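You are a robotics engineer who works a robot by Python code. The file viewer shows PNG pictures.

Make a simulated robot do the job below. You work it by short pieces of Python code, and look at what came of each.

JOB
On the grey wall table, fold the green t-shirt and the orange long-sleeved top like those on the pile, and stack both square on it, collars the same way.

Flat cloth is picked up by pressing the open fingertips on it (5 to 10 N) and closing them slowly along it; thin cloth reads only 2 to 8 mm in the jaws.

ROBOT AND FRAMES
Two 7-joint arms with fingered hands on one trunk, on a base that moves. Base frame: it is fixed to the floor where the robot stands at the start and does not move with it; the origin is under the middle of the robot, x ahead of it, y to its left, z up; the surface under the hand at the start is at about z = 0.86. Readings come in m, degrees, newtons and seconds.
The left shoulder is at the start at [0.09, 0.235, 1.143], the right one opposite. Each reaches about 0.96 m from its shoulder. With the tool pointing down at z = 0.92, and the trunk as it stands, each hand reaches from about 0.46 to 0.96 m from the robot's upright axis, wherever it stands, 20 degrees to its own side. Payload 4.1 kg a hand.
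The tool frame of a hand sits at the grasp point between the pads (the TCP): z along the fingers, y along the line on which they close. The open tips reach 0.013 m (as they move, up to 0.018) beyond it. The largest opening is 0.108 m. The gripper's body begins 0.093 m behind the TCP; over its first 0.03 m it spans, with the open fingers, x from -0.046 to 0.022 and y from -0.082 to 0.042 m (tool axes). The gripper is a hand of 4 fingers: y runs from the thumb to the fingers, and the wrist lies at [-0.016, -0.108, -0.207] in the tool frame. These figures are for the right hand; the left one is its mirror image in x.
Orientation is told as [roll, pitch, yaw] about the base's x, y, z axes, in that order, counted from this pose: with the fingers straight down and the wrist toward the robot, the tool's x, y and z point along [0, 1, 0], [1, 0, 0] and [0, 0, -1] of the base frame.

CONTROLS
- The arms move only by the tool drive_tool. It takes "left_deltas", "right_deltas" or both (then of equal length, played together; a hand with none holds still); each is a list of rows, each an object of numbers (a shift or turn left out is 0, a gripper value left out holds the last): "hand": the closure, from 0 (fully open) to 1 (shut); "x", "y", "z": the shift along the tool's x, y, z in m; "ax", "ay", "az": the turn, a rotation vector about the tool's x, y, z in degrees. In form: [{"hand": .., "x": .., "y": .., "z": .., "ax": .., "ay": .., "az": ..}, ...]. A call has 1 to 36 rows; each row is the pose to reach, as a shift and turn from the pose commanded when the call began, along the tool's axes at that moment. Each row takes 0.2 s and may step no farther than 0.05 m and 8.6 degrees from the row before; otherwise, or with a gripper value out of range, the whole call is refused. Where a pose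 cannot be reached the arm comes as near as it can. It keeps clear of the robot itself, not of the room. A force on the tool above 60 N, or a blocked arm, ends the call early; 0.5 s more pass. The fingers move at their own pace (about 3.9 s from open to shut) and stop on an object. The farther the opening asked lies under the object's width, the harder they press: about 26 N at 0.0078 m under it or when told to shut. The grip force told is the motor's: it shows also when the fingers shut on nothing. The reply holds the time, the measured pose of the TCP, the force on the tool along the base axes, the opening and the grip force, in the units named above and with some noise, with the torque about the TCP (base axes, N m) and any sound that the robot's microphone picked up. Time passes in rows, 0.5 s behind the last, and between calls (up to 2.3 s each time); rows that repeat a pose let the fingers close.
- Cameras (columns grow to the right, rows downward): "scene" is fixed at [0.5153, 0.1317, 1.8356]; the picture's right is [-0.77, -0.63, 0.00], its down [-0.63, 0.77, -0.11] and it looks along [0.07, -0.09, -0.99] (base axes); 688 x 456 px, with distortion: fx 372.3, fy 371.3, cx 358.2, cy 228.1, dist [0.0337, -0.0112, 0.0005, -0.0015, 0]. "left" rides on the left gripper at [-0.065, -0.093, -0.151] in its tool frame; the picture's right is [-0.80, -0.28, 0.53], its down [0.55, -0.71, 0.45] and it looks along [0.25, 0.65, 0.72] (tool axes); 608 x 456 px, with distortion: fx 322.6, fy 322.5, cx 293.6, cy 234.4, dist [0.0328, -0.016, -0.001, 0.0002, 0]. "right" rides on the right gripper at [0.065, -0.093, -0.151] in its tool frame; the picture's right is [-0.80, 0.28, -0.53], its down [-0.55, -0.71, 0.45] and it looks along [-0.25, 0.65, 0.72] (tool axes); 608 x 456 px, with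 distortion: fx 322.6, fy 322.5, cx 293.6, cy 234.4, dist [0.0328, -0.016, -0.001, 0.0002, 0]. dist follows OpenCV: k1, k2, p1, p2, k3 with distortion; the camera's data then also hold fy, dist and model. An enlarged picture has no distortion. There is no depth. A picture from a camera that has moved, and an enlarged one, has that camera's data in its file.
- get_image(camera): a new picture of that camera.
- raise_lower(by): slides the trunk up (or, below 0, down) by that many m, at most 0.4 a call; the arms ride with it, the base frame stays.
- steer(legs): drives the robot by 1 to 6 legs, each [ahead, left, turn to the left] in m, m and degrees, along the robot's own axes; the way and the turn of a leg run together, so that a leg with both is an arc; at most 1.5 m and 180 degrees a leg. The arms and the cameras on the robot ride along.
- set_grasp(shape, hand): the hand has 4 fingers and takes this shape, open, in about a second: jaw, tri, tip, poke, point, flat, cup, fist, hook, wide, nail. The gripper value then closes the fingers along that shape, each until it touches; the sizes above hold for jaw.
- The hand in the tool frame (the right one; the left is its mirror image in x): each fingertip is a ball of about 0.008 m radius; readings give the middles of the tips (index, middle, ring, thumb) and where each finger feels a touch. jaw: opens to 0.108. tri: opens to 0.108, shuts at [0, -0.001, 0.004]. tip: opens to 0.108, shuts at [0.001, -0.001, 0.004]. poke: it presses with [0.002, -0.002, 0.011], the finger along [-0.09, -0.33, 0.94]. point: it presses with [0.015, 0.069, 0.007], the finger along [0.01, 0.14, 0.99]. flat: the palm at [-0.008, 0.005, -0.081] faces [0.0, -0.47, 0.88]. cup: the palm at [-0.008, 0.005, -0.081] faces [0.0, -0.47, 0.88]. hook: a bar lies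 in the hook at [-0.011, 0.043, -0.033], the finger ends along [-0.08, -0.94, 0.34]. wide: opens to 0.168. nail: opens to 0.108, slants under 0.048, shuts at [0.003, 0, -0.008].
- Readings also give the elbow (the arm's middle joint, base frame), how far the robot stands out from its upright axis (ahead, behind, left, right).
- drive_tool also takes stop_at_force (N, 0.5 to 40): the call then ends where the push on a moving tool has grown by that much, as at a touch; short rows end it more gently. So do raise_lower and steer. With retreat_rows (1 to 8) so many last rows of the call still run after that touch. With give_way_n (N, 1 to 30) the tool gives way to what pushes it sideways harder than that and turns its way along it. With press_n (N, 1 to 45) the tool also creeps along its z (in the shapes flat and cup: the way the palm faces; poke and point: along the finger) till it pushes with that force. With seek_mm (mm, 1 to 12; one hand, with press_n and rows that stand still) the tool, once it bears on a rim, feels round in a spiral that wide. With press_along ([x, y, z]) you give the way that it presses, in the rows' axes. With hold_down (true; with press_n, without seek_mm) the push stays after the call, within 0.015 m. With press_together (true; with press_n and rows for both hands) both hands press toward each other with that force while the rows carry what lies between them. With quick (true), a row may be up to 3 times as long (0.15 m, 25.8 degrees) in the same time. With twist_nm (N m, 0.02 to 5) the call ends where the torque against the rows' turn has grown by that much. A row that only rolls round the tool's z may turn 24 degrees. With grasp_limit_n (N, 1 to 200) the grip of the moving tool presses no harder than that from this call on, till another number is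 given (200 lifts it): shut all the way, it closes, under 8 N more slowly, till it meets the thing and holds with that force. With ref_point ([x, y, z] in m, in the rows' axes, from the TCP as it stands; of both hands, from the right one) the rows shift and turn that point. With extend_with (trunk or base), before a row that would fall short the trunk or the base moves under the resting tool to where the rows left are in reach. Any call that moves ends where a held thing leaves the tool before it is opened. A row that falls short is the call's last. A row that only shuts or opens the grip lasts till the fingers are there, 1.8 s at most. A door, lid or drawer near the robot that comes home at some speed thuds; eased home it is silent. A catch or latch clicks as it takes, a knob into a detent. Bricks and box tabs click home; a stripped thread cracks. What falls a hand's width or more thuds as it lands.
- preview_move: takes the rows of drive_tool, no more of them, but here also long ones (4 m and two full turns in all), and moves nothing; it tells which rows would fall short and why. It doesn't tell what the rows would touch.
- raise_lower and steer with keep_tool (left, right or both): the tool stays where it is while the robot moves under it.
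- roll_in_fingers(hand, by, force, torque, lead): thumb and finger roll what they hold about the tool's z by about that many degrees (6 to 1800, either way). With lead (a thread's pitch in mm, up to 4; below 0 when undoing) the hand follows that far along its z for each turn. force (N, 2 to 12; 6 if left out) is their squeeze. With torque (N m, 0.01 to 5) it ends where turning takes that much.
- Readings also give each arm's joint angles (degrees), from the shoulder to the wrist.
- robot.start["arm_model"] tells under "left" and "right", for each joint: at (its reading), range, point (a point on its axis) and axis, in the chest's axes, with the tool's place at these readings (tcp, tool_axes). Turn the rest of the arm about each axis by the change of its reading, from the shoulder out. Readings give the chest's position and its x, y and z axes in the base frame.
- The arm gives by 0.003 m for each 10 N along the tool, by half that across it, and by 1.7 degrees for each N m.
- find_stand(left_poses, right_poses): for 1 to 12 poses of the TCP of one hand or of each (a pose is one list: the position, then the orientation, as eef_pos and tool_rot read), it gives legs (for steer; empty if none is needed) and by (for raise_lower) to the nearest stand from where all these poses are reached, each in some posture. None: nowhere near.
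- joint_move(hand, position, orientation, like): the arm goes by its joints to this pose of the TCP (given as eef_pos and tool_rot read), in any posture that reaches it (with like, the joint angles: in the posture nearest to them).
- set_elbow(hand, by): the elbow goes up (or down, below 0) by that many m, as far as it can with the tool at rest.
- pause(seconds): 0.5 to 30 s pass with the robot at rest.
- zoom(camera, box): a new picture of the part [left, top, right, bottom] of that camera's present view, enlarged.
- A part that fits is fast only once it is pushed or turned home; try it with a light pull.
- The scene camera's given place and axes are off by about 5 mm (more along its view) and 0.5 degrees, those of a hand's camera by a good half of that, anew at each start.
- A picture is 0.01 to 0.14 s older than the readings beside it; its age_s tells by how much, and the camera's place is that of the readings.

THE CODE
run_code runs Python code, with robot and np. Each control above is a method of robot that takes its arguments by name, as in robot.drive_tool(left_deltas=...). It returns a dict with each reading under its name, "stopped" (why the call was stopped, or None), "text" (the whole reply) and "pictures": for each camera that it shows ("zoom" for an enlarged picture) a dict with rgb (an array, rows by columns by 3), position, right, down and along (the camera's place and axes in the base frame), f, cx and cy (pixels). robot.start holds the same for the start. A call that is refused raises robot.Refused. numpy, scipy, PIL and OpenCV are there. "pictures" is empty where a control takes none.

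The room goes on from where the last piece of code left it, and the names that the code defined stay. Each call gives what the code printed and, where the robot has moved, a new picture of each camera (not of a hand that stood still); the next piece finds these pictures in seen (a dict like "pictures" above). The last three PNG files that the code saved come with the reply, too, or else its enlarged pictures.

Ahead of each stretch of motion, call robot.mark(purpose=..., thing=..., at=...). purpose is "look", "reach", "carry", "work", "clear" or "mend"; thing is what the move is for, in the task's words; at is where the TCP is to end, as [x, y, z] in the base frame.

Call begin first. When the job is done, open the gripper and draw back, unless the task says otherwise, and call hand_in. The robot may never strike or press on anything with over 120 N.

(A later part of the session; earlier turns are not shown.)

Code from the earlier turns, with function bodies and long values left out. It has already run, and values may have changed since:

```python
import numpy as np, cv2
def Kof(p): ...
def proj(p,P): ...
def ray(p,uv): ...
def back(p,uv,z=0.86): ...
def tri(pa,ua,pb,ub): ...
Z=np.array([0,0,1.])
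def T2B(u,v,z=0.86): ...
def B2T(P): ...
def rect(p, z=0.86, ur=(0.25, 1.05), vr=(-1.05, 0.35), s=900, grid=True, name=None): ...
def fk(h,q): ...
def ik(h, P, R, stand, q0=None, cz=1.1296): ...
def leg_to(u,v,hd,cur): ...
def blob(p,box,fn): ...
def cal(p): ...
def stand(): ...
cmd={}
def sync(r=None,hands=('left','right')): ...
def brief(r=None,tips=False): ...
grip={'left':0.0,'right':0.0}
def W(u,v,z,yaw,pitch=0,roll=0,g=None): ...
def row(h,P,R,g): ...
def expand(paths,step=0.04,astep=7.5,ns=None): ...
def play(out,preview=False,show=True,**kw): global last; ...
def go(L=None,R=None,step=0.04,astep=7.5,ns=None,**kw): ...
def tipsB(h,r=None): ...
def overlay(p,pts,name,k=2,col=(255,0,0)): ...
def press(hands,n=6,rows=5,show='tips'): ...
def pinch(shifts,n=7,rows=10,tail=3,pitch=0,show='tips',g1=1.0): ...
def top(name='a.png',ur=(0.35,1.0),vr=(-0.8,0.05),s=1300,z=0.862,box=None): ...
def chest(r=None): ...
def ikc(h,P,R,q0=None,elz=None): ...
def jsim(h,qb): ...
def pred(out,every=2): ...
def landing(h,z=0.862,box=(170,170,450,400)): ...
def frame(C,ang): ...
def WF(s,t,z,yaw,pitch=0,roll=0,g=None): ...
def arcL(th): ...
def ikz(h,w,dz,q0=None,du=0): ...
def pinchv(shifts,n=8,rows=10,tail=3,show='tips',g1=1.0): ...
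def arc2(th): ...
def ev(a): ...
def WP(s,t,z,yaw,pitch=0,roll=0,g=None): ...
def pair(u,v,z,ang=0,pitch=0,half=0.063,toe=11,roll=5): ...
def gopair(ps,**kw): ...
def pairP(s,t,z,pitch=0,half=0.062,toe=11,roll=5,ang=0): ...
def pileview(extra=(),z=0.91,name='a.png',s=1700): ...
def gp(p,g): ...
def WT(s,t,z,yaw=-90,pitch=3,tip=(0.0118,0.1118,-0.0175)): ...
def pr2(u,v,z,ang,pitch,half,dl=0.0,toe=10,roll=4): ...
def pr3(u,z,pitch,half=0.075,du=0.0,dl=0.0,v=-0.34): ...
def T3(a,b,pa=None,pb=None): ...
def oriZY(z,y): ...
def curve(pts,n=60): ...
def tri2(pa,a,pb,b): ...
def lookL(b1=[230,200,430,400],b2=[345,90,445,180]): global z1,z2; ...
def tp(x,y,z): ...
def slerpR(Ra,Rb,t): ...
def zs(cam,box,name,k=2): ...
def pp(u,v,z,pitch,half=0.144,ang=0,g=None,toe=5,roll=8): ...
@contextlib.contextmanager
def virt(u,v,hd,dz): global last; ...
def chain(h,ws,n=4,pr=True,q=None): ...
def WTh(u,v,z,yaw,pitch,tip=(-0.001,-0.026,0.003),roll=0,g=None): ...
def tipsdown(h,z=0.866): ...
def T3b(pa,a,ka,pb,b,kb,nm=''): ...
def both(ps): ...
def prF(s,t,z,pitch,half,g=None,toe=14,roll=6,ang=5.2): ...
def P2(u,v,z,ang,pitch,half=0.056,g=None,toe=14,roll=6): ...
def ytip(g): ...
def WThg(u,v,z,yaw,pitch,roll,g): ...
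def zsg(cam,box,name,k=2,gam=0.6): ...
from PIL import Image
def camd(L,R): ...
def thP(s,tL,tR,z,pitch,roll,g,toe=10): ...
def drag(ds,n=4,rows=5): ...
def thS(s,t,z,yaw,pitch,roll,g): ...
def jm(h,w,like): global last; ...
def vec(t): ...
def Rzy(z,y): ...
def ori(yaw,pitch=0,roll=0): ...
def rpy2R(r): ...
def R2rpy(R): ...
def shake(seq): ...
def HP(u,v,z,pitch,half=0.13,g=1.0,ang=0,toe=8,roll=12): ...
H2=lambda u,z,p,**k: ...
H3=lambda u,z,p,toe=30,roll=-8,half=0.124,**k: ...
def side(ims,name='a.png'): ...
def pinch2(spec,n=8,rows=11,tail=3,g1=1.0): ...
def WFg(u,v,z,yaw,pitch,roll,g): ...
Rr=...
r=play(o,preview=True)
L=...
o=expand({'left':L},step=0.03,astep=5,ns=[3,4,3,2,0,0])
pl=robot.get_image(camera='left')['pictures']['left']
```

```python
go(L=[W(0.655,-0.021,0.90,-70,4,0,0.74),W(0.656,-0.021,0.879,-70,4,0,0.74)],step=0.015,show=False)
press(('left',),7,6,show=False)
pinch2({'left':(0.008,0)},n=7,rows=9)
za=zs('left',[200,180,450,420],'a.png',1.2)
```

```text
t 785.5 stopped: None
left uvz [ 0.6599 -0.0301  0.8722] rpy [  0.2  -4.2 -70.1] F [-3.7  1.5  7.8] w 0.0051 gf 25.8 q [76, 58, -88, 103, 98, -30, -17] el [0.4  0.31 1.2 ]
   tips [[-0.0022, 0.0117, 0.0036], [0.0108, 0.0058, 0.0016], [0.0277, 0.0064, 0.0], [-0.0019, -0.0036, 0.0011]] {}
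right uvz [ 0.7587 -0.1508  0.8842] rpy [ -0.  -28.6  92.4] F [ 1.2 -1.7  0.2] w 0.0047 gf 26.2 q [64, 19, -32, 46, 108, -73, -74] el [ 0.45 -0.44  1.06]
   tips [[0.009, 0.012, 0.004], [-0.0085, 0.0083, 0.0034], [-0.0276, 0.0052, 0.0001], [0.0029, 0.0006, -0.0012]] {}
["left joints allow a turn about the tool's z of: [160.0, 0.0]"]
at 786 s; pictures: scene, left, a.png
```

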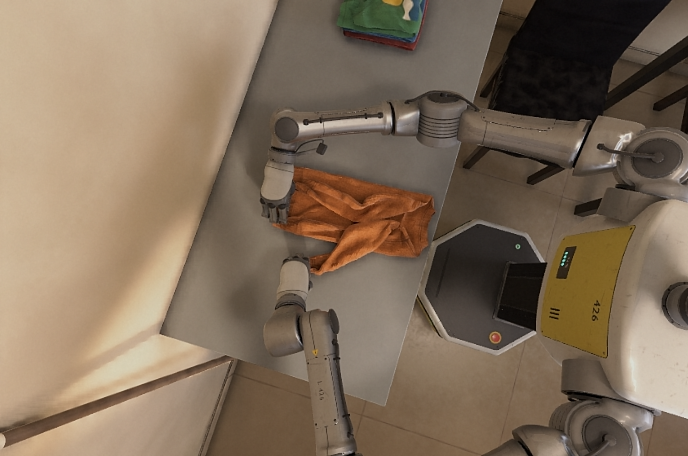

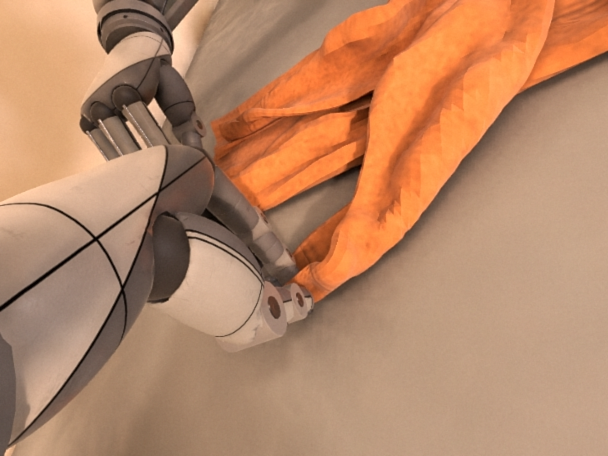

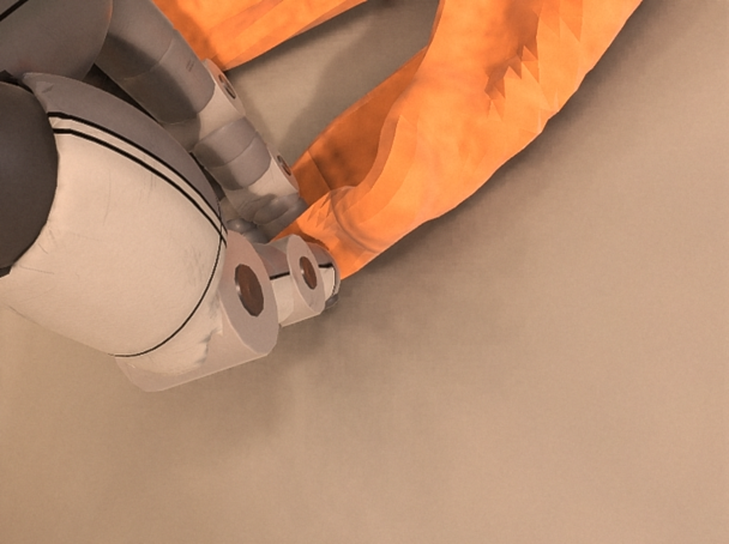

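```python
Rr=[WFg(0.759,-0.146,0.886,92,15,0,0.85),WFg(0.759,-0.147,0.881,92,2,0,0.72),WFg(0.759,-0.149,0.876,92,-9,0,0.72),WFg(0.758,-0.152,0.925,90,-6,0,0.72),W(0.70,-0.36,1.0,60,0,0,0.7)]
PL,RL=cmd['left']
L=[(PL,RL,1),(PL,RL,1),(PL+0.006*Z,RL,1),W(0.662,-0.032,0.90,-71,2,0,1),W(0.675,-0.055,0.94,-76,-6,0,1)]
o=expand({'left':L,'right':Rr},step=0.03,astep=5,ns=[3,3,3,2,0]);pred(o,5)
robot.mark(purpose='work',thing='orange long-sleeved top',at=T2B(0.725,-0.185,0.895).tolist())
play(o,show='tips')
pt=top('a.png',ur=(0.33,0.88),vr=(-0.42,0.1),s=1600,z=0.875)
```

```text
left 0 [ 0.66  -0.03   0.872] [ 76.  58. -88. 102.  99. -30. -18.] 0.0 [0.4  0.31 1.2 ]
left 5 [ 0.66  -0.03   0.872] [ 76.  58. -88. 102.  99. -30. -18.] 0.0 [0.4  0.31 1.2 ]
left 10 [ 0.662 -0.032  0.9  ] [ 79.  58. -87. 102. 102. -35. -18.] 0.0 [0.4  0.31 1.21]
left 15 [ 0.671 -0.048  0.929] [ 84.  54. -86.  98. 105. -44. -20.] 0.0 [0.42 0.28 1.23]
left 17 [ 0.675 -0.055  0.94 ] [ 86.  52. -86.  96. 106. -48. -21.] 0.0 [0.43 0.26 1.24]
right 0 [ 0.759 -0.154  0.887] [ 65.  20. -35.  47. 106. -72. -71.] 0.0 [ 0.45 -0.44  1.06]
right 5 [ 0.76  -0.171  0.884] [ 71.  20. -47.  52.  93. -75. -57.] 0.0 [ 0.46 -0.42  1.1 ]
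right 10 [ 0.758 -0.175  0.931] [ 75.  22. -50.  57.  90. -79. -47.] 0.0 [ 0.47 -0.42  1.13]
right 15 [ 0.717 -0.307  0.98 ] [ 61.  44. -40.  90.  84. -76. -19.] 0.0 [ 0.41 -0.59  1.1 ]
right 17 [ 0.7  -0.36  1.  ] [ 57.  51. -36.  98.  84. -75. -11.] 0.0 [ 0.38 -0.63  1.1 ]
t 790.4 stopped: None
left uvz [ 0.6746 -0.0546  0.9366] rpy [ -0.    6.3 -75.8] F [ 0.6 -0.8 -1.5] w 0.005 gf 26.2 q [86, 52, -86, 97, 105, -48, -20] el [0.43 0.27 1.24]
   tips [[-0.0022, 0.0117, 0.0036], [0.0116, 0.0064, 0.0022], [0.0277, 0.0064, 0.0], [-0.0017, -0.0027, 0.0013]] {}
right uvz [ 0.7011 -0.3608  0.9977] rpy [-0.1  0.5 60.4] F [-0.8 -0.5  0.1] w 0.0331 gf 0.1 q [60, 55, -43, 99, 87, -70, -10] el [ 0.38 -0.65  1.13]
   tips [[0.0082, 0.0235, 0.0043], [-0.0097, 0.0239, 0.0044], [-0.028, 0.024, -0.0001], [-0.0017, -0.0238, 0.003]] {}
["left joints allow a turn about the tool's z of: [150.0, -180.0]", "right joints allow a turn about the tool's z of: [180.0, -150.0]"]
at 790 s; pictures: scene, right, left, a.png
```

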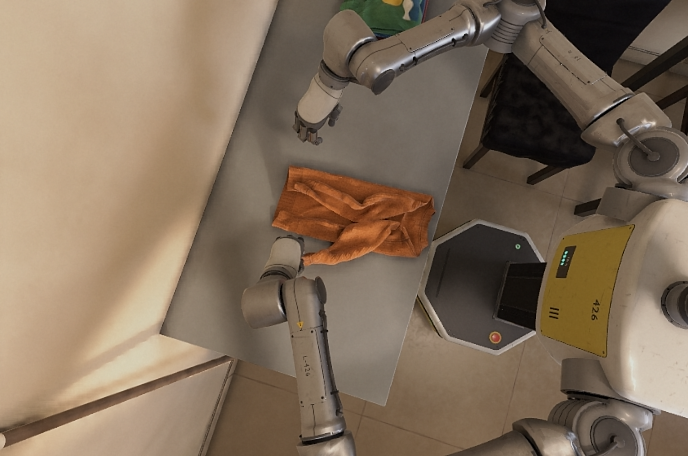

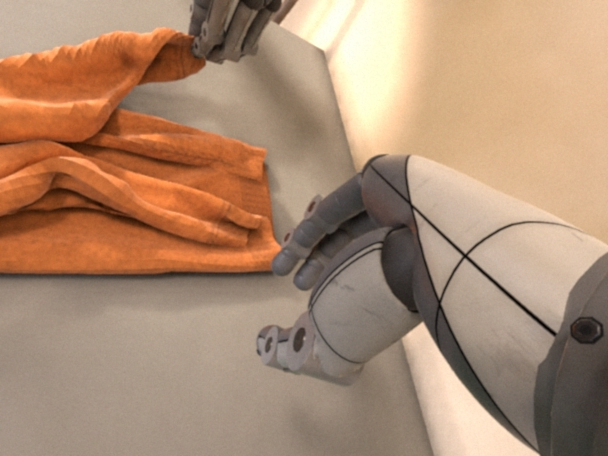

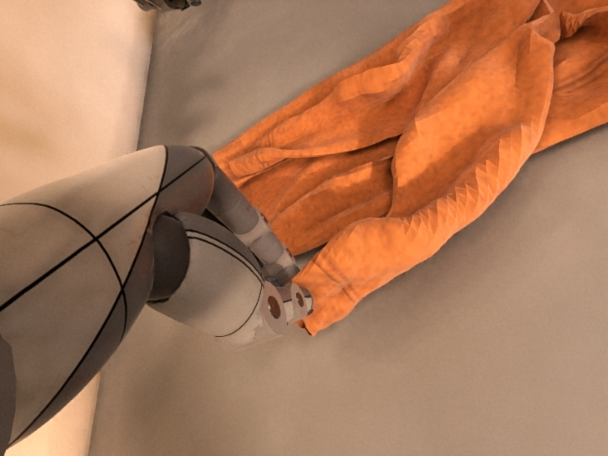

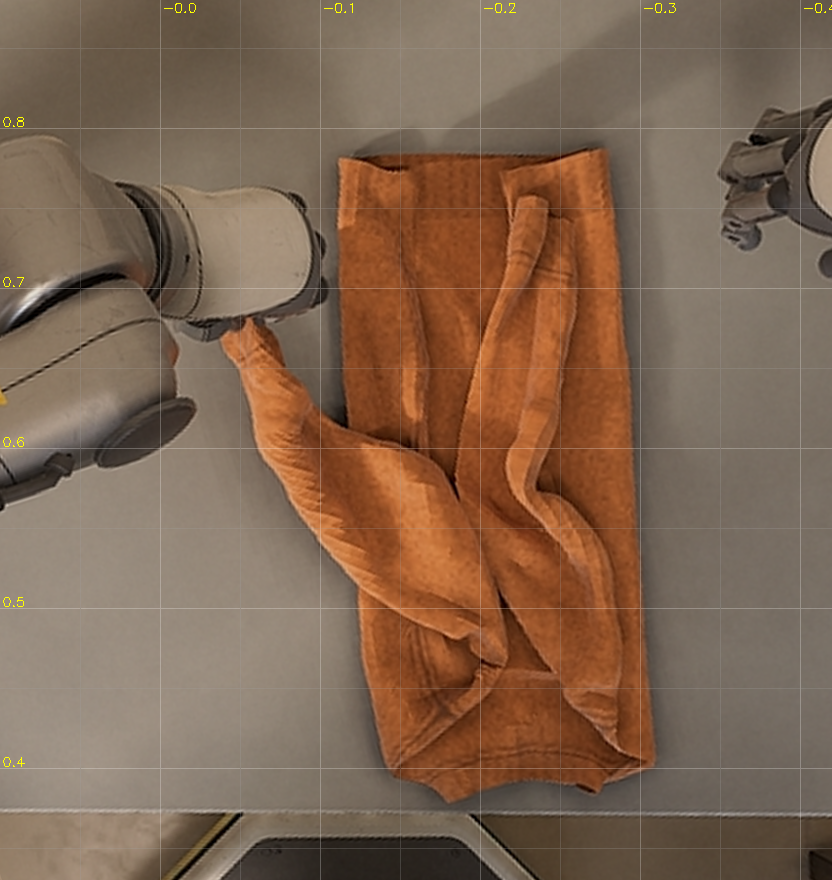

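```python
L=[W(0.70,-0.11,0.948,-82,-16,0,1),W(0.716,-0.16,0.925,-88,-27,0,1),W(0.722,-0.187,0.893,-90,-35,0,1)]
o=expand({'left':L},step=0.015,astep=5);pred(o,4);r=play(o,preview=True)
if 'every row is in reach' in r['text']:
    play(o,show='tips');pt=top('a.png',ur=(0.33,0.88),vr=(-0.42,0.1),s=1600,z=0.875)
    zb=zs('right',[0,20,330,290],'b.png',1.6)
```

```text
left 0 [ 0.68  -0.066  0.942] [ 87.  49. -85.  94. 106. -50. -21.] 0.0 [0.44 0.25 1.24]
left 4 [ 0.7   -0.11   0.948] [ 91.  38. -86.  82. 108. -60. -25.] 0.0 [0.47 0.17 1.24]
left 8 [ 0.716 -0.16   0.925] [ 93.  22. -89.  64. 106. -69. -31.] 0.0 [0.48 0.07 1.23]
left 11 [ 0.722 -0.187  0.893] [ 93.  10. -91.  48. 104. -75. -36.] 0.0 [ 0.47 -0.01  1.2 ]
12 rows; every row is in reach
left fingertips at the last pose, as now bent (base frame): [[0.739, 0.097, 0.878], [0.75, 0.105, 0.883], [0.766, 0.11, 0.885], [0.735, 0.106, 0.889]]
t 794.2 stopped: None
left uvz [ 0.7223 -0.1856  0.8884] rpy [ -0.1  35.3 -89.8] F [-0.1 -0.2 -2.1] w 0.005 gf 26.0 q [93, 11, -92, 51, 104, -74, -34] el [ 0.47 -0.    1.2 ]
   tips [[-0.0022, 0.0117, 0.0036], [0.0116, 0.0064, 0.0022], [0.0277, 0.0064, 0.0], [-0.0017, -0.0027, 0.0013]] {}
right uvz [ 0.701  -0.3617  0.9971] rpy [-0.1  0.5 60.4] F [-1.3 -0.3 -0.3] w 0.0331 gf 0.0 q [60, 55, -43, 99, 87, -70, -10] el [ 0.38 -0.65  1.13]
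   tips [[0.0082, 0.0235, 0.0043], [-0.0097, 0.0239, 0.0044], [-0.028, 0.024, -0.0001], [-0.0017, -0.0238, 0.003]] {}
["left joints allow a turn about the tool's z of: [10.0, -130.0]"]
at 795 s; pictures: scene, left, a.png, b.png
```

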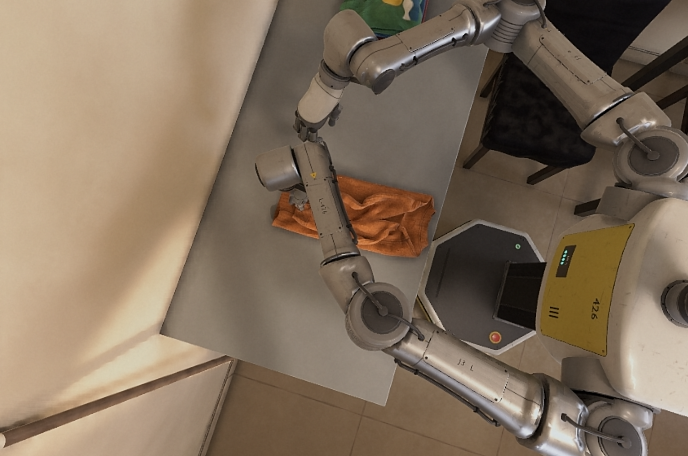

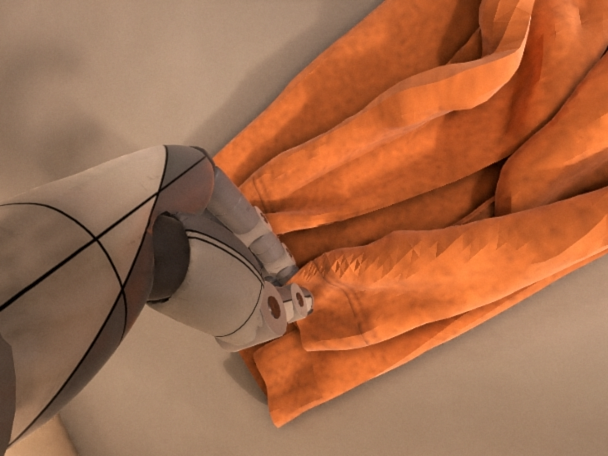

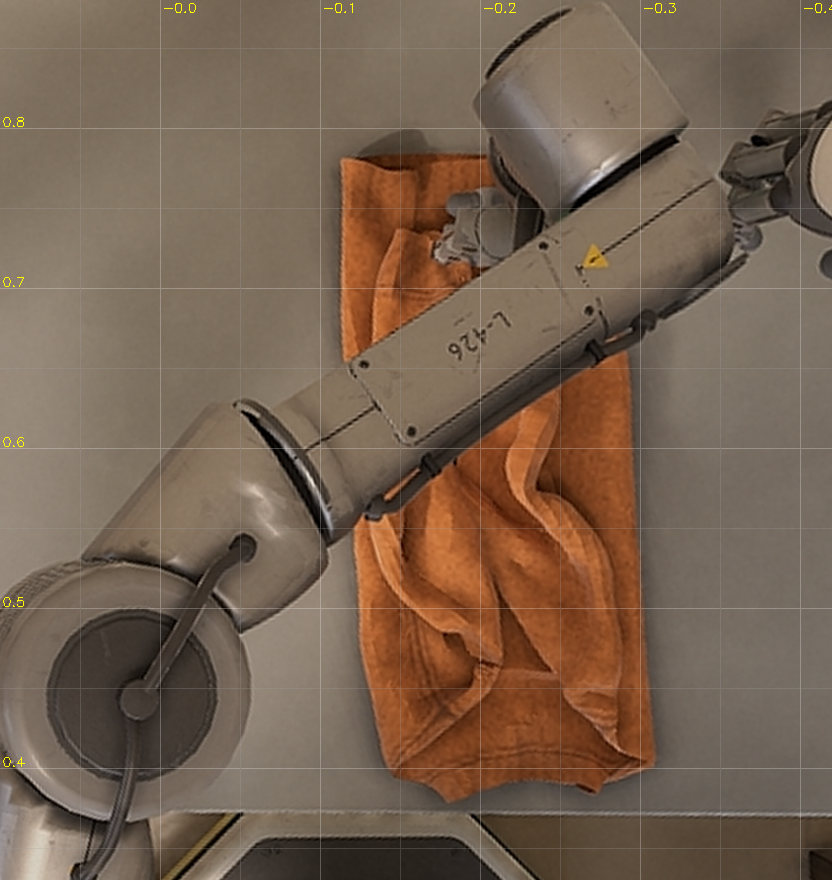

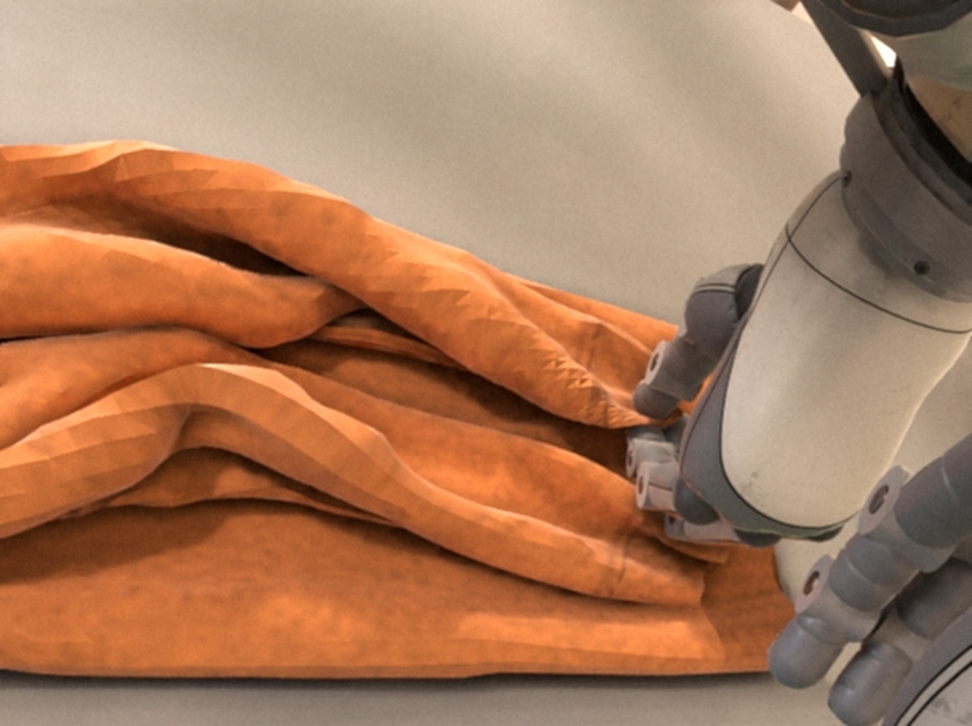

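```python
L=[WThg(0.722,-0.181,0.890,-90,-22,0,0.86),WThg(0.722,-0.178,0.885,-90,-4,0,0.74),WThg(0.722,-0.18,0.884,-90,8,0,0.72),WThg(0.72,-0.178,0.93,-88,8,0,0.72),W(0.62,-0.03,0.98,-76,6,0,0.8)]
o=expand({'left':L},step=0.03,astep=5,ns=[3,4,3,2,0]);pred(o,5);play(o)
pt=top('a.png',ur=(0.33,0.85),vr=(-0.38,0.0),s=2200,z=0.88)
zb=zs('right',[0,20,330,290],'b.png',1.6)
```

```text
left 0 [ 0.722 -0.19   0.891] [ 92.  13. -89.  52. 105. -72. -36.] 0.0 [0.48 0.01 1.2 ]
left 5 [ 0.722 -0.2    0.886] [ 85.  24. -80.  64. 109. -58. -40.] 0.0 [0.48 0.09 1.18]
left 10 [ 0.721 -0.202  0.913] [ 79.  30. -71.  70. 115. -52. -47.] 0.0 [0.47 0.15 1.16]
left 15 [ 0.663 -0.103  0.961] [ 79.  52. -75.  99. 109. -44. -28.] 0.0 [0.42 0.27 1.2 ]
left 18 [ 0.62 -0.03  0.98] [ 78.  66. -75. 112. 107. -41. -21.] 0.0 [0.37 0.34 1.23]
t 801.9 stopped: None
left uvz [ 0.6189 -0.0285  0.9771] rpy [  0.2  -5.3 -76.1] F [-0.8 -1.   0.1] w 0.0237 gf 0.2 q [82, 67, -81, 113, 108, -39, -21] el [0.37 0.34 1.25]
right uvz [ 0.7007 -0.3606  0.9975] rpy [-0.2  0.5 60.4] F [ 0.1  0.1 -0.8] w 0.0331 gf 0.1 q [60, 55, -43, 99, 87, -70, -10] el [ 0.38 -0.65  1.13]
["left joints allow a turn about the tool's z of: [170.0, -10.0]"]
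at 802 s; pictures: scene, left, a.png, b.png
```

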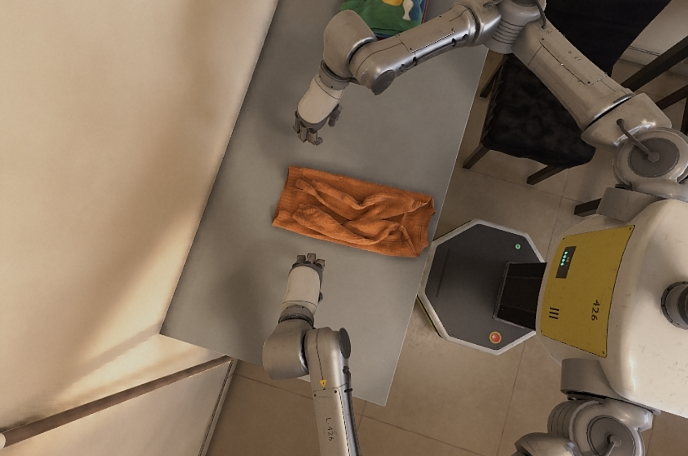

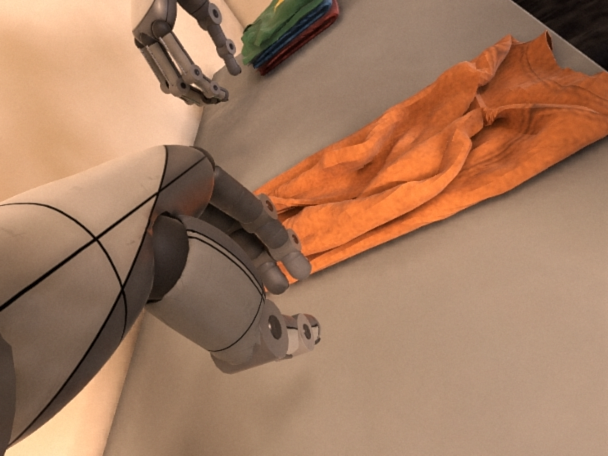

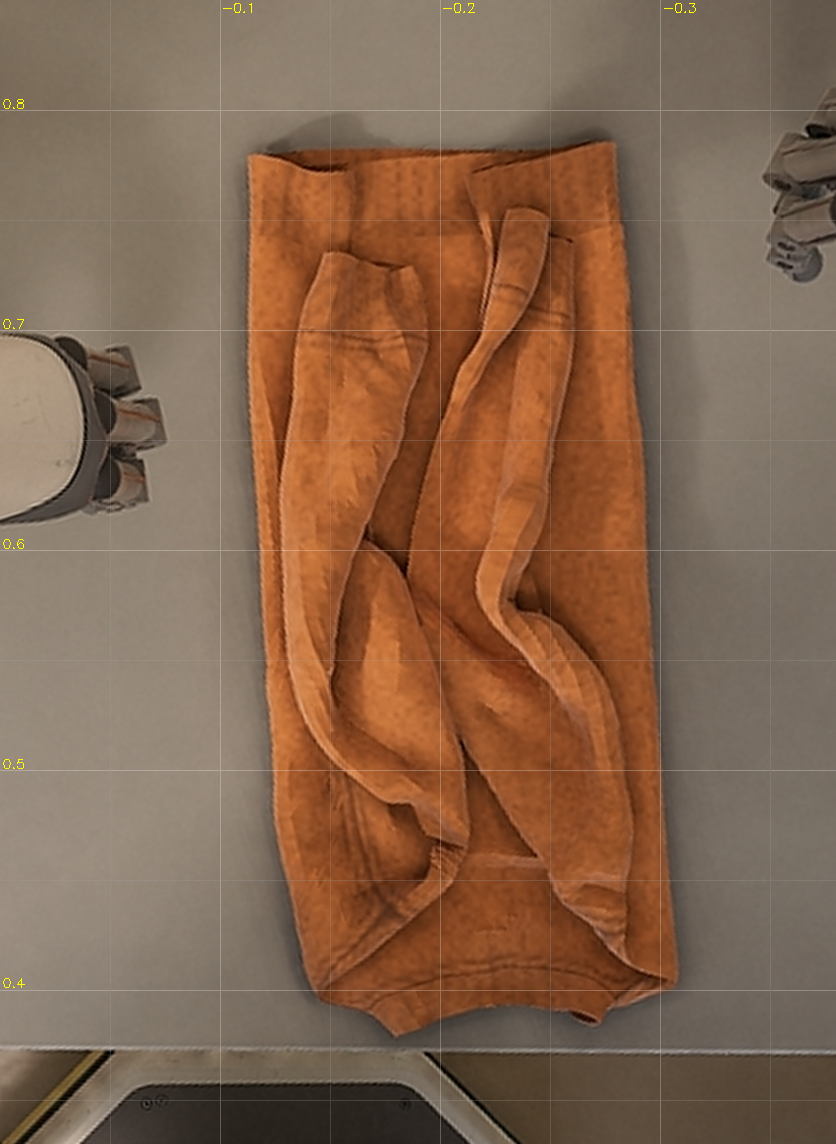

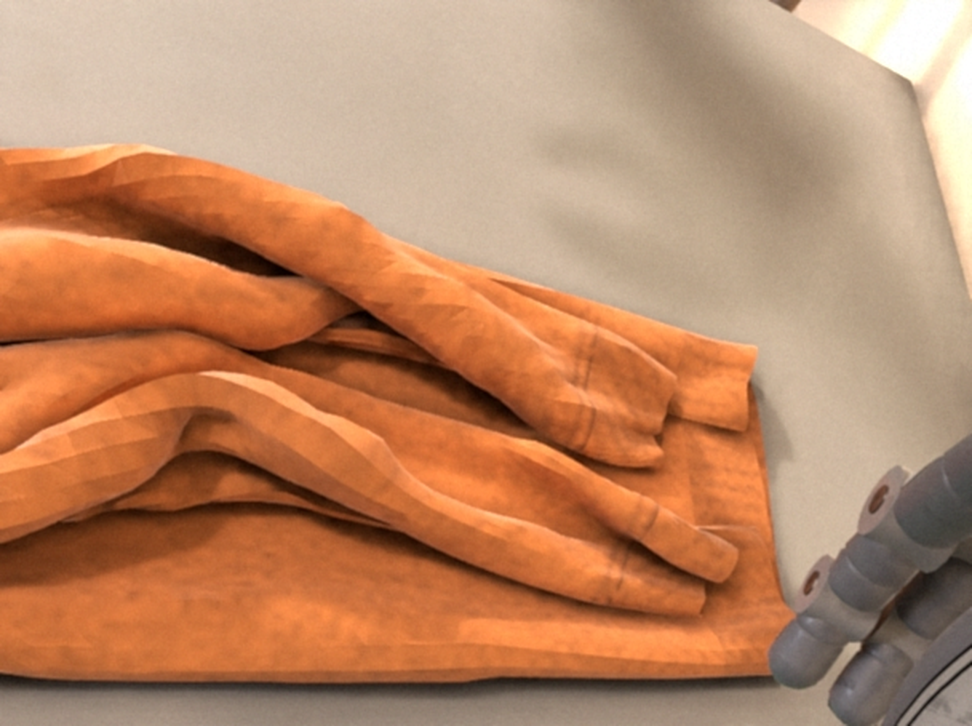

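```python
robot.mark(purpose='work',thing='orange long-sleeved top',at=T2B(0.57,-0.17,0.83).tolist())
last=robot.set_grasp(shape='flat',hand='left');grip['left']=0.0;brief(tips=True)
n_=np.array([0,-0.47,0.88]);print([round(float(np.array(t)@n_),4) for t in last['left_fingertips']],np.array([0.008,0.005,-0.081])@n_)
def WPalm(u,v,z,yaw,pitch=28,roll=0,h='left',g=None):
    R_=ori(yaw,pitch,roll);pp_=np.array([0.008 if h=='left' else -0.008,0.005,-0.081]);return (T2B(u,v,z)-R_@pp_,R_,g)
ws=[WPalm(0.575,-0.06,0.96,-86),WPalm(0.575,-0.085,0.92,-86),WPalm(0.575,-0.125,0.885,-86)]
chain('left',ws)
for t in last['left_fingertips']: print(B2T(ws[-1][0]+ws[-1][1]@np.array(t))[0].round(3))
print(B2T(ws[-1][0]+ws[-1][1]@np.array([-0.065,-0.093,-0.151])))
```

```text
t 802.8 stopped: None
left uvz [ 0.6196 -0.0293  0.9771] rpy [  0.2  -5.3 -76.1] F [-0.9 -1.   0.2] w 0.1037 gf 0.0 q [82, 66, -81, 113, 108, -39, -21] el [0.37 0.34 1.25]
   tips [[-0.012, 0.0998, -0.0213], [0.0111, 0.1074, -0.0137], [0.0347, 0.1015, -0.0219], [-0.0144, 0.0516, -0.0277]] {}
right uvz [ 0.7009 -0.3609  0.9972] rpy [-0.1  0.5 60.4] F [-0.  -0.1 -0.6] w 0.0331 gf 0.1 q [60, 55, -43, 99, 87, -70, -10] el [ 0.38 -0.65  1.13]
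   tips [[0.0082, 0.0235, 0.0043], [-0.0097, 0.0239, 0.0044], [-0.028, 0.024, -0.0001], [-0.0017, -0.0238, 0.003]] {}
[-0.0657, -0.0625, -0.067, -0.0486] -0.07363
left [ 0.569 -0.094  0.886] [ 56.  59. -64. 110. 123. -31. -55.] 0.0 0.0 [0.35 0.35 1.11]
left [ 0.569 -0.119  0.846] [ 55.  54. -67. 107. 120. -28. -56.] 0.0 0.0 [0.36 0.33 1.08]
left [ 0.569 -0.159  0.811] [ 55.  48. -72. 104. 116. -24. -55.] 0.0 0.0 [0.38 0.29 1.06]
[ 0.563 -0.238  0.877]
[ 0.587 -0.246  0.874]
[ 0.61  -0.236  0.878]
[ 0.557 -0.193  0.86 ]
[[ 0.49384947 -0.01099118  0.90079812]]
at 803 s; pictures: scene, left
```

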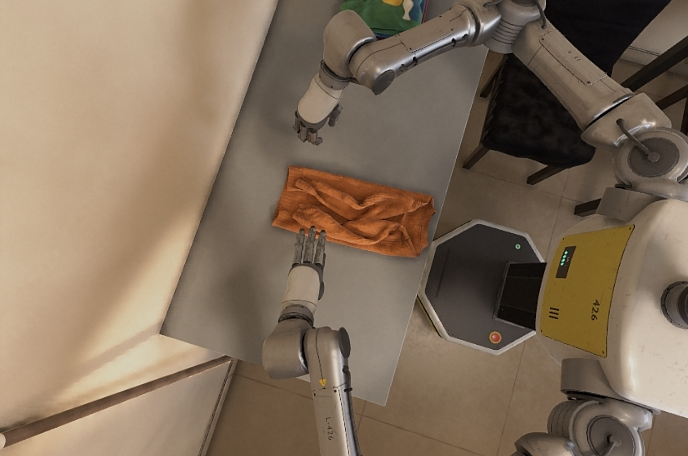

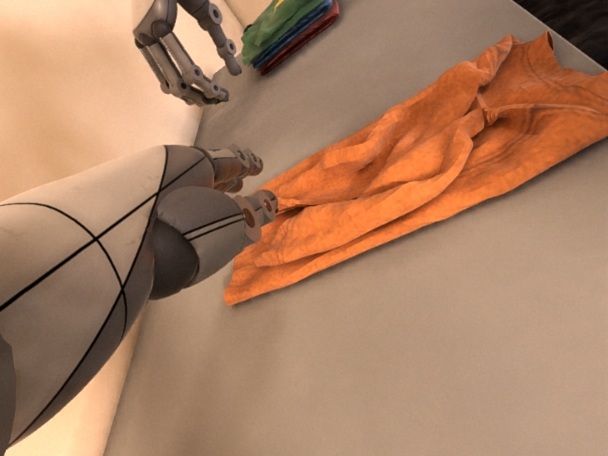

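```python
import inspect
r=robot.get_image(camera='scene'); print(r['text'][:1500])
```

```text
taken
at 803 s; pictures: none, as the robot has not moved
```

```python
p=top('a.png',ur=(0.33,0.9),vr=(-0.5,0.05),s=1500)
for c in ('left','right'):
    r=robot.get_image(camera=c); Image.fromarray(r['pictures'][c]['rgb']).save(c+'.png')
brief(tips=True)
```

```text
t 802.8 stopped: None
left uvz [ 0.6196 -0.0293  0.9771] rpy [  0.2  -5.3 -76.1] F [-0.9 -1.   0.2] w 0.1037 gf 0.0 q [82, 66, -81, 113, 108, -39, -21] el [0.37 0.34 1.25]
   tips [[-0.012, 0.0998, -0.0213], [0.0111, 0.1074, -0.0137], [0.0347, 0.1015, -0.0219], [-0.0144, 0.0516, -0.0277]] {}
right uvz [ 0.7009 -0.3609  0.9972] rpy [-0.1  0.5 60.4] F [-0.  -0.1 -0.6] w 0.0331 gf 0.1 q [60, 55, -43, 99, 87, -70, -10] el [ 0.38 -0.65  1.13]
   tips [[0.0082, 0.0235, 0.0043], [-0.0097, 0.0239, 0.0044], [-0.028, 0.024, -0.0001], [-0.0017, -0.0238, 0.003]] {}
at 803 s; pictures: a.png, left.png, right.png
```

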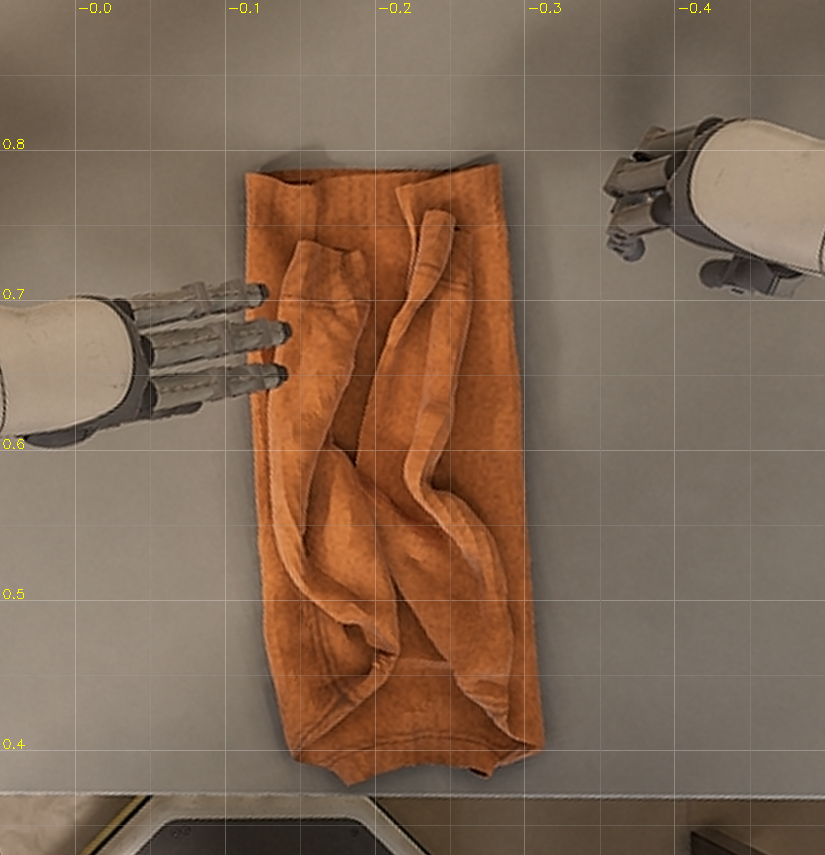

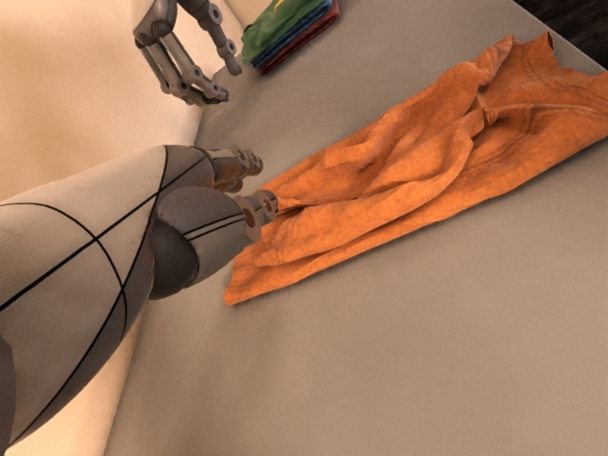

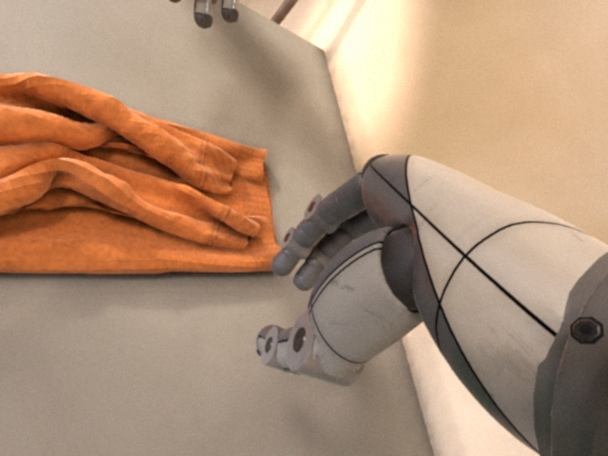

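```python
def WMid(u,v,z,yaw,pitch,roll=0,g=None):
    R_=ori(yaw,pitch,roll);return (T2B(u,v,z)-R_@np.array([0.0111,0.1074,-0.0137]),R_,g)
sync()
o=expand({'left':[WMid(0.57,-0.125,0.935,-84,14),WMid(0.56,-0.15,0.905,-86,18),WMid(0.56,-0.162,0.892,-86,18)]},0.03,7,ns=[None,3,2])
pred(o)
```

```text
left 0 [ 0.602 -0.028  0.957] [ 79.  67. -81. 114. 109. -36. -25.] 0.0 [0.36 0.35 1.23]
left 2 [ 0.566 -0.027  0.916] [ 71.  69. -79. 118. 111. -32. -34.] 0.0 [0.34 0.37 1.2 ]
left 4 [ 0.546 -0.035  0.883] [ 65.  68. -78. 119. 113. -29. -42.] 0.0 [0.34 0.37 1.18]
left 6 [ 0.542 -0.053  0.859] [ 62.  65. -77. 117. 114. -27. -46.] 0.0 [0.35 0.36 1.15]
left 8 [ 0.542 -0.065  0.846] [ 62.  63. -78. 116. 112. -26. -45.] 0.0 [0.35 0.35 1.14]
at 803 s; pictures: none, as the robot has not moved
```

```python
robot.mark(purpose='work',thing='orange long-sleeved top',at=o['left'][-1][0].tolist())
play(o,show=False)
def pdown(h,n=9,rows=6):
    a=(cmd[h][1].T@np.array([0,0,-1.0])).tolist()
    return play({h:[(cmd[h][0],cmd[h][1],None)]*rows},press_n=n,press_along=a,show='tips')
pdown('left',9,7)
print(B2T(cmd['left'][0]+cmd['left'][1]@np.array([0.0111,0.1074,-0.0137])))
p=top('a.png',ur=(0.33,0.9),vr=(-0.5,0.05),s=1500)
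```

```text
t 807.3 stopped: None
left uvz [ 0.5427 -0.0663  0.8273] rpy [ -0.3 -18.2 -85.7] F [-1.   0.5  3.6] w 0.1037 gf 0.1 q [61, 62, -79, 115, 112, -24, -46] el [0.35 0.35 1.13]
   tips [[-0.0112, 0.1045, -0.0261], [0.011, 0.1153, -0.0208], [0.035, 0.1044, -0.0265], [-0.0145, 0.054, -0.0301]] {}
right uvz [ 0.7009 -0.3608  0.9973] rpy [-0.1  0.5 60.4] F [ 0.4 -0.3 -1.3] w 0.0331 gf 0.0 q [60, 55, -43, 99, 87, -70, -10] el [ 0.38 -0.65  1.13]
   tips [[0.0082, 0.0235, 0.0043], [-0.0097, 0.0239, 0.0044], [-0.028, 0.024, -0.0001], [-0.0017, -0.0238, 0.003]] {}
["left joints allow a turn about the tool's z of: [180.0, 0.0]"]
[[ 0.56115202 -0.16295603  0.873804  ]]
at 807 s; pictures: scene, left, a.png
```

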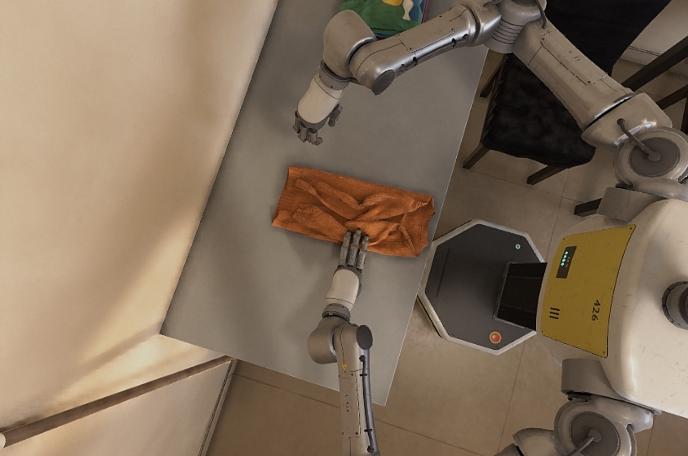

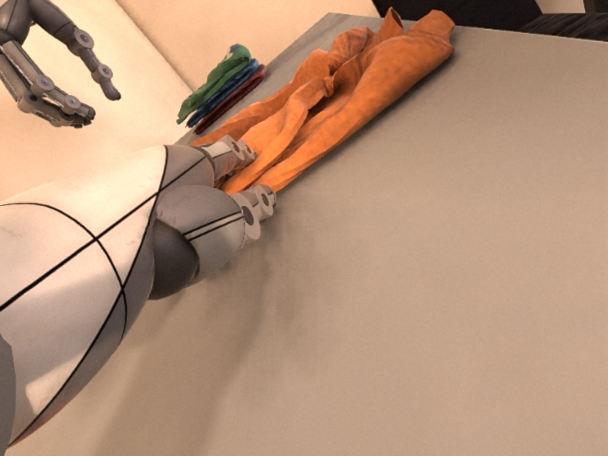

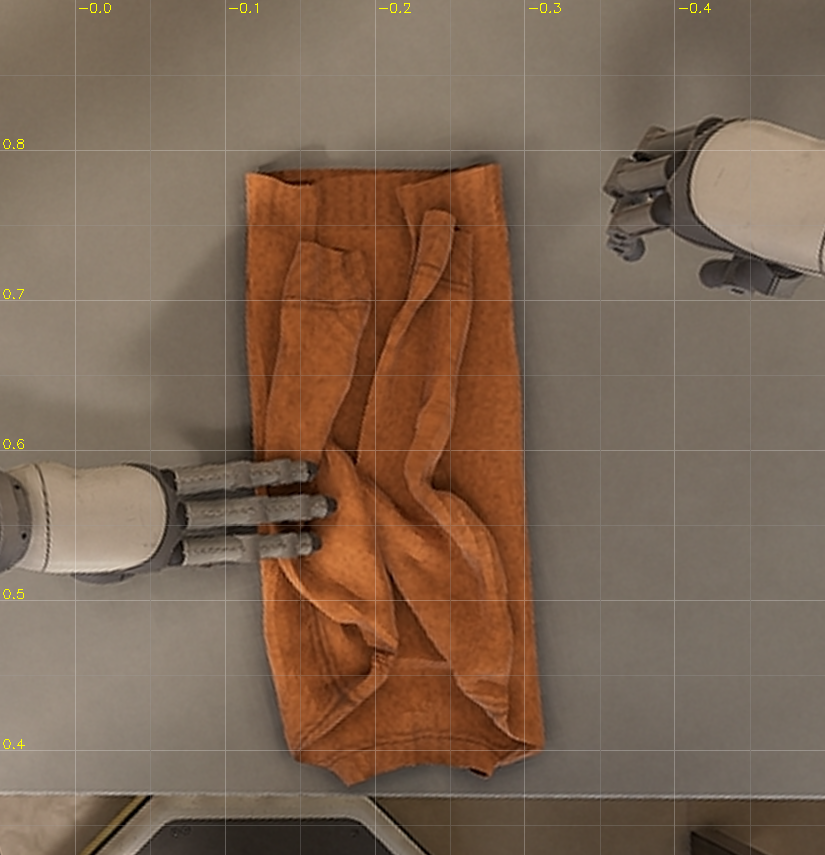

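```python
r=robot.get_image(camera='right'); Image.fromarray(r['pictures']['right']['rgb']).save('right.png')
brief(tips=True); print(B2T(cmd['left'][0]), grip, stand())
```

```text
t 807.3 stopped: None
left uvz [ 0.5427 -0.0663  0.8273] rpy [ -0.3 -18.2 -85.7] F [-1.   0.5  3.6] w 0.1037 gf 0.1 q [61, 62, -79, 115, 112, -24, -46] el [0.35 0.35 1.13]
   tips [[-0.0112, 0.1045, -0.0261], [0.011, 0.1153, -0.0208], [0.035, 0.1044, -0.0265], [-0.0145, 0.054, -0.0301]] {}
right uvz [ 0.7009 -0.3608  0.9973] rpy [-0.1  0.5 60.4] F [ 0.4 -0.3 -1.3] w 0.0331 gf 0.0 q [60, 55, -43, 99, 87, -70, -10] el [ 0.38 -0.65  1.13]
   tips [[0.0082, 0.0235, 0.0043], [-0.0097, 0.0239, 0.0044], [-0.028, 0.024, -0.0001], [-0.0017, -0.0238, 0.003]] {}
["left joints allow a turn about the tool's z of: [180.0, 0.0]"]
[[ 0.5426815  -0.06630264  0.8273    ]] {'left': 0.0, 'right': 0.7} (np.float64(0.005345656233637623), np.float64(-0.16022682034987704), np.float64(0.10000000000000142))
at 807 s; pictures: right.png
```

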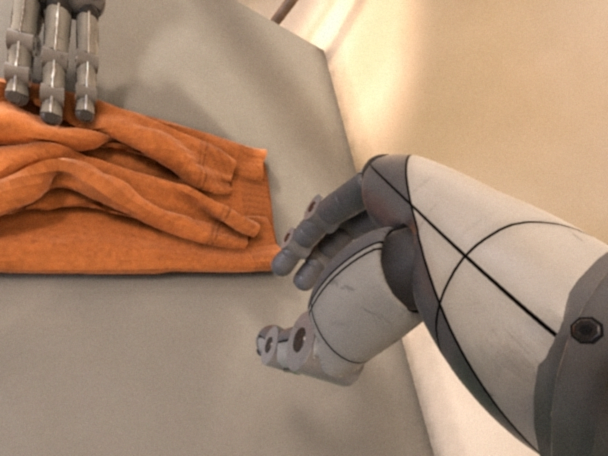

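```python
o=expand({'left':[WMid(0.562,-0.172,0.915,-86,16),WMid(0.57,-0.215,0.93,-86,16),WMid(0.573,-0.255,0.922,-86,16),WMid(0.575,-0.262,0.893,-86,16)]},0.03,7,ns=[2,2,2,2])
pred(o,3)
robot.mark(purpose='work',thing='orange long-sleeved top',at=o['left'][-1][0].tolist())
play(o,show=False)
pdown('left',9,6)
print(B2T(cmd['left'][0]+cmd['left'][1]@np.array([0.0111,0.1074,-0.0137])))
p=top('a.png',ur=(0.33,0.9),vr=(-0.5,0.05),s=1500)
r=robot.get_image(camera='right'); Image.fromarray(r['pictures']['right']['rgb']).save('right.png')
```

```text
left 0 [ 0.543 -0.07   0.85 ] [ 64.  62. -80. 116. 110. -25. -42.] 0.0 [0.36 0.35 1.15]
left 3 [ 0.552 -0.117  0.887] [ 72.  58. -84. 118. 102. -23. -27.] 0.0 [0.39 0.32 1.18]
left 6 [ 0.556 -0.16   0.865] [ 72.  52. -87. 115.  92. -21. -18.] 0.0 [0.41 0.29 1.16]
left 7 [ 0.557 -0.164  0.85 ] [ 71.  50. -87. 113.  91. -20. -19.] 0.0 [0.41 0.28 1.15]
t 811.0 stopped: None
left uvz [ 0.5574 -0.1634  0.8387] rpy [  0.2 -15.9 -86.1] F [-1.5 -0.9  1.8] w 0.1037 gf 0.0 q [72, 50, -91, 114, 89, -17, -17] el [0.42 0.28 1.15]
   tips [[-0.0112, 0.1045, -0.0261], [0.011, 0.1153, -0.0208], [0.035, 0.1044, -0.0265], [-0.0145, 0.054, -0.0301]] {}
right uvz [ 0.7009 -0.3611  0.9972] rpy [-0.1  0.5 60.4] F [ 0.2  0.2 -0.6] w 0.0331 gf 0.0 q [60, 55, -43, 99, 87, -70, -10] el [ 0.38 -0.65  1.13]
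   tips [[0.0082, 0.0235, 0.0043], [-0.0097, 0.0239, 0.0044], [-0.028, 0.024, -0.0001], [-0.0017, -0.0238, 0.003]] {}
["left joints allow a turn about the tool's z of: [0.0, 0.0]"]
[[ 0.57517329 -0.26197657  0.88133626]]
at 812 s; pictures: scene, left, a.png, right.png
```

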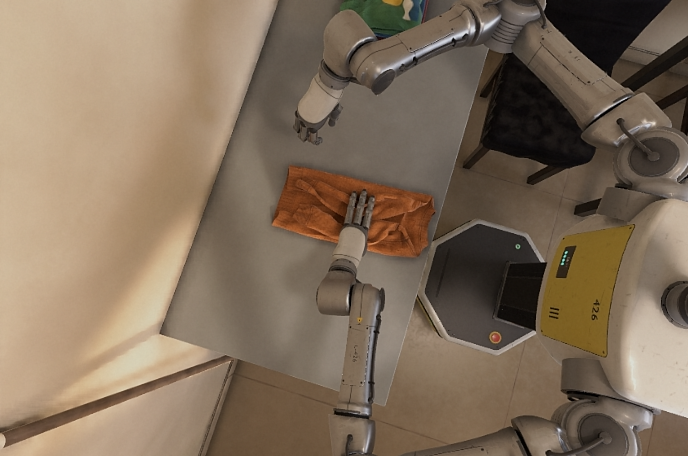

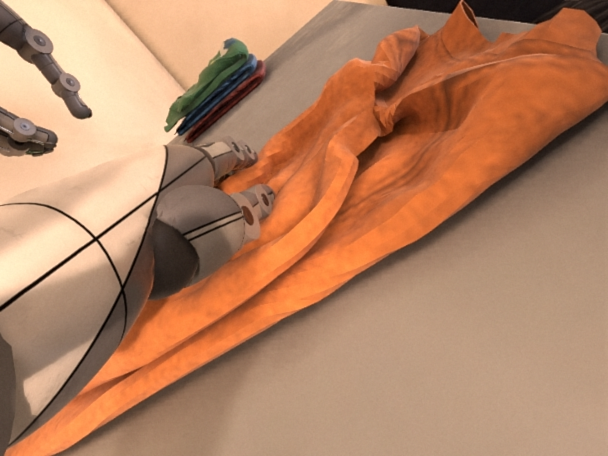

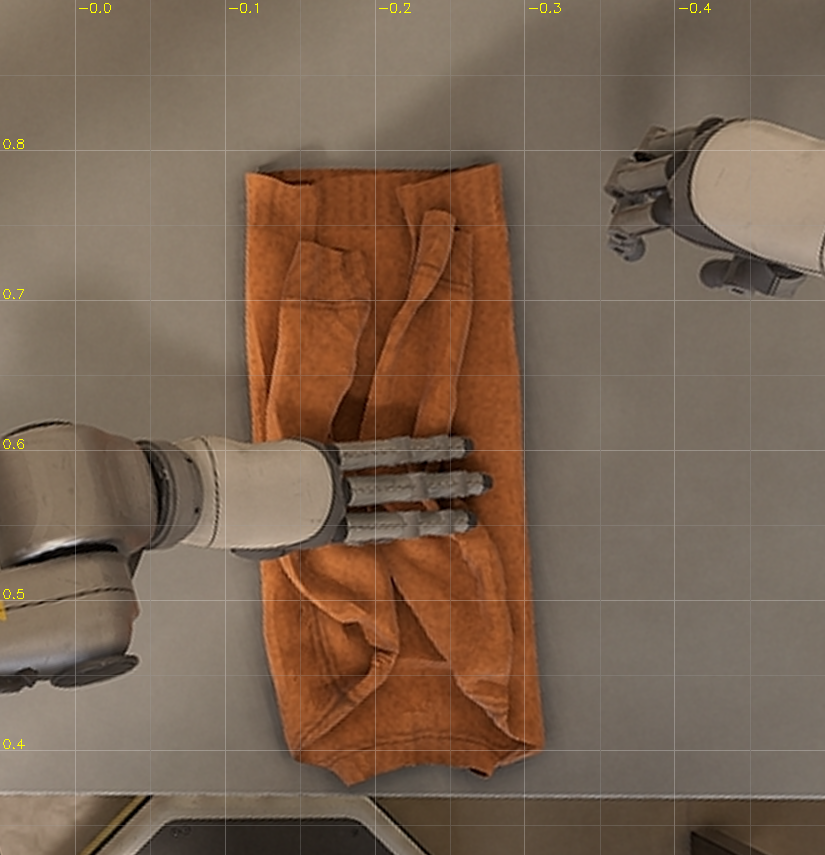

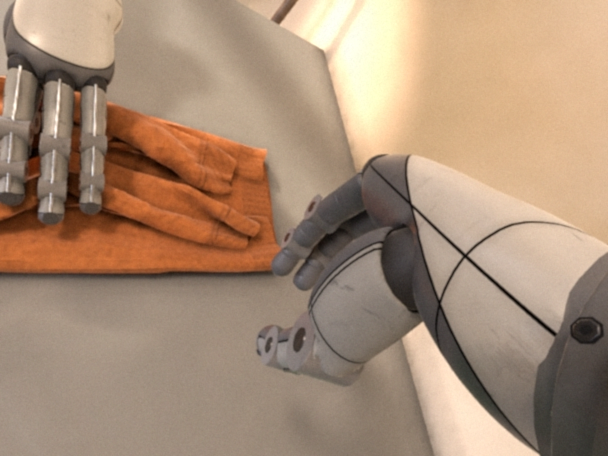

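```python
pdown('left',10,7)
print(B2T(cmd['left'][0]+cmd['left'][1]@np.array([0.0111,0.1153,-0.0208])))
r=robot.get_image(camera='right'); Image.fromarray(r['pictures']['right']['rgb']).save('right.png')
```

```text
t 813.9 stopped: None
left uvz [ 0.5576 -0.1635  0.8273] rpy [  0.1 -16.2 -86. ] F [-1.6 -0.5  5.7] w 0.1037 gf 0.0 q [71, 50, -91, 112, 89, -16, -19] el [0.42 0.28 1.14]
   tips [[-0.0124, 0.1046, -0.0266], [0.011, 0.1153, -0.0208], [0.035, 0.1044, -0.0265], [-0.0149, 0.0554, -0.0323]] {}
right uvz [ 0.7008 -0.3611  0.9973] rpy [-0.1  0.5 60.4] F [ 0.1  0.2 -0.6] w 0.0331 gf 0.0 q [60, 55, -43, 99, 87, -70, -10] el [ 0.38 -0.65  1.13]
   tips [[0.0082, 0.0235, 0.0043], [-0.0097, 0.0239, 0.0044], [-0.028, 0.024, -0.0001], [-0.0017, -0.0238, 0.003]] {}
["left joints allow a turn about the tool's z of: [0.0, 0.0]"]
[[ 0.57591743 -0.26739392  0.87946036]]
at 814 s; pictures: scene, left, right.png
```

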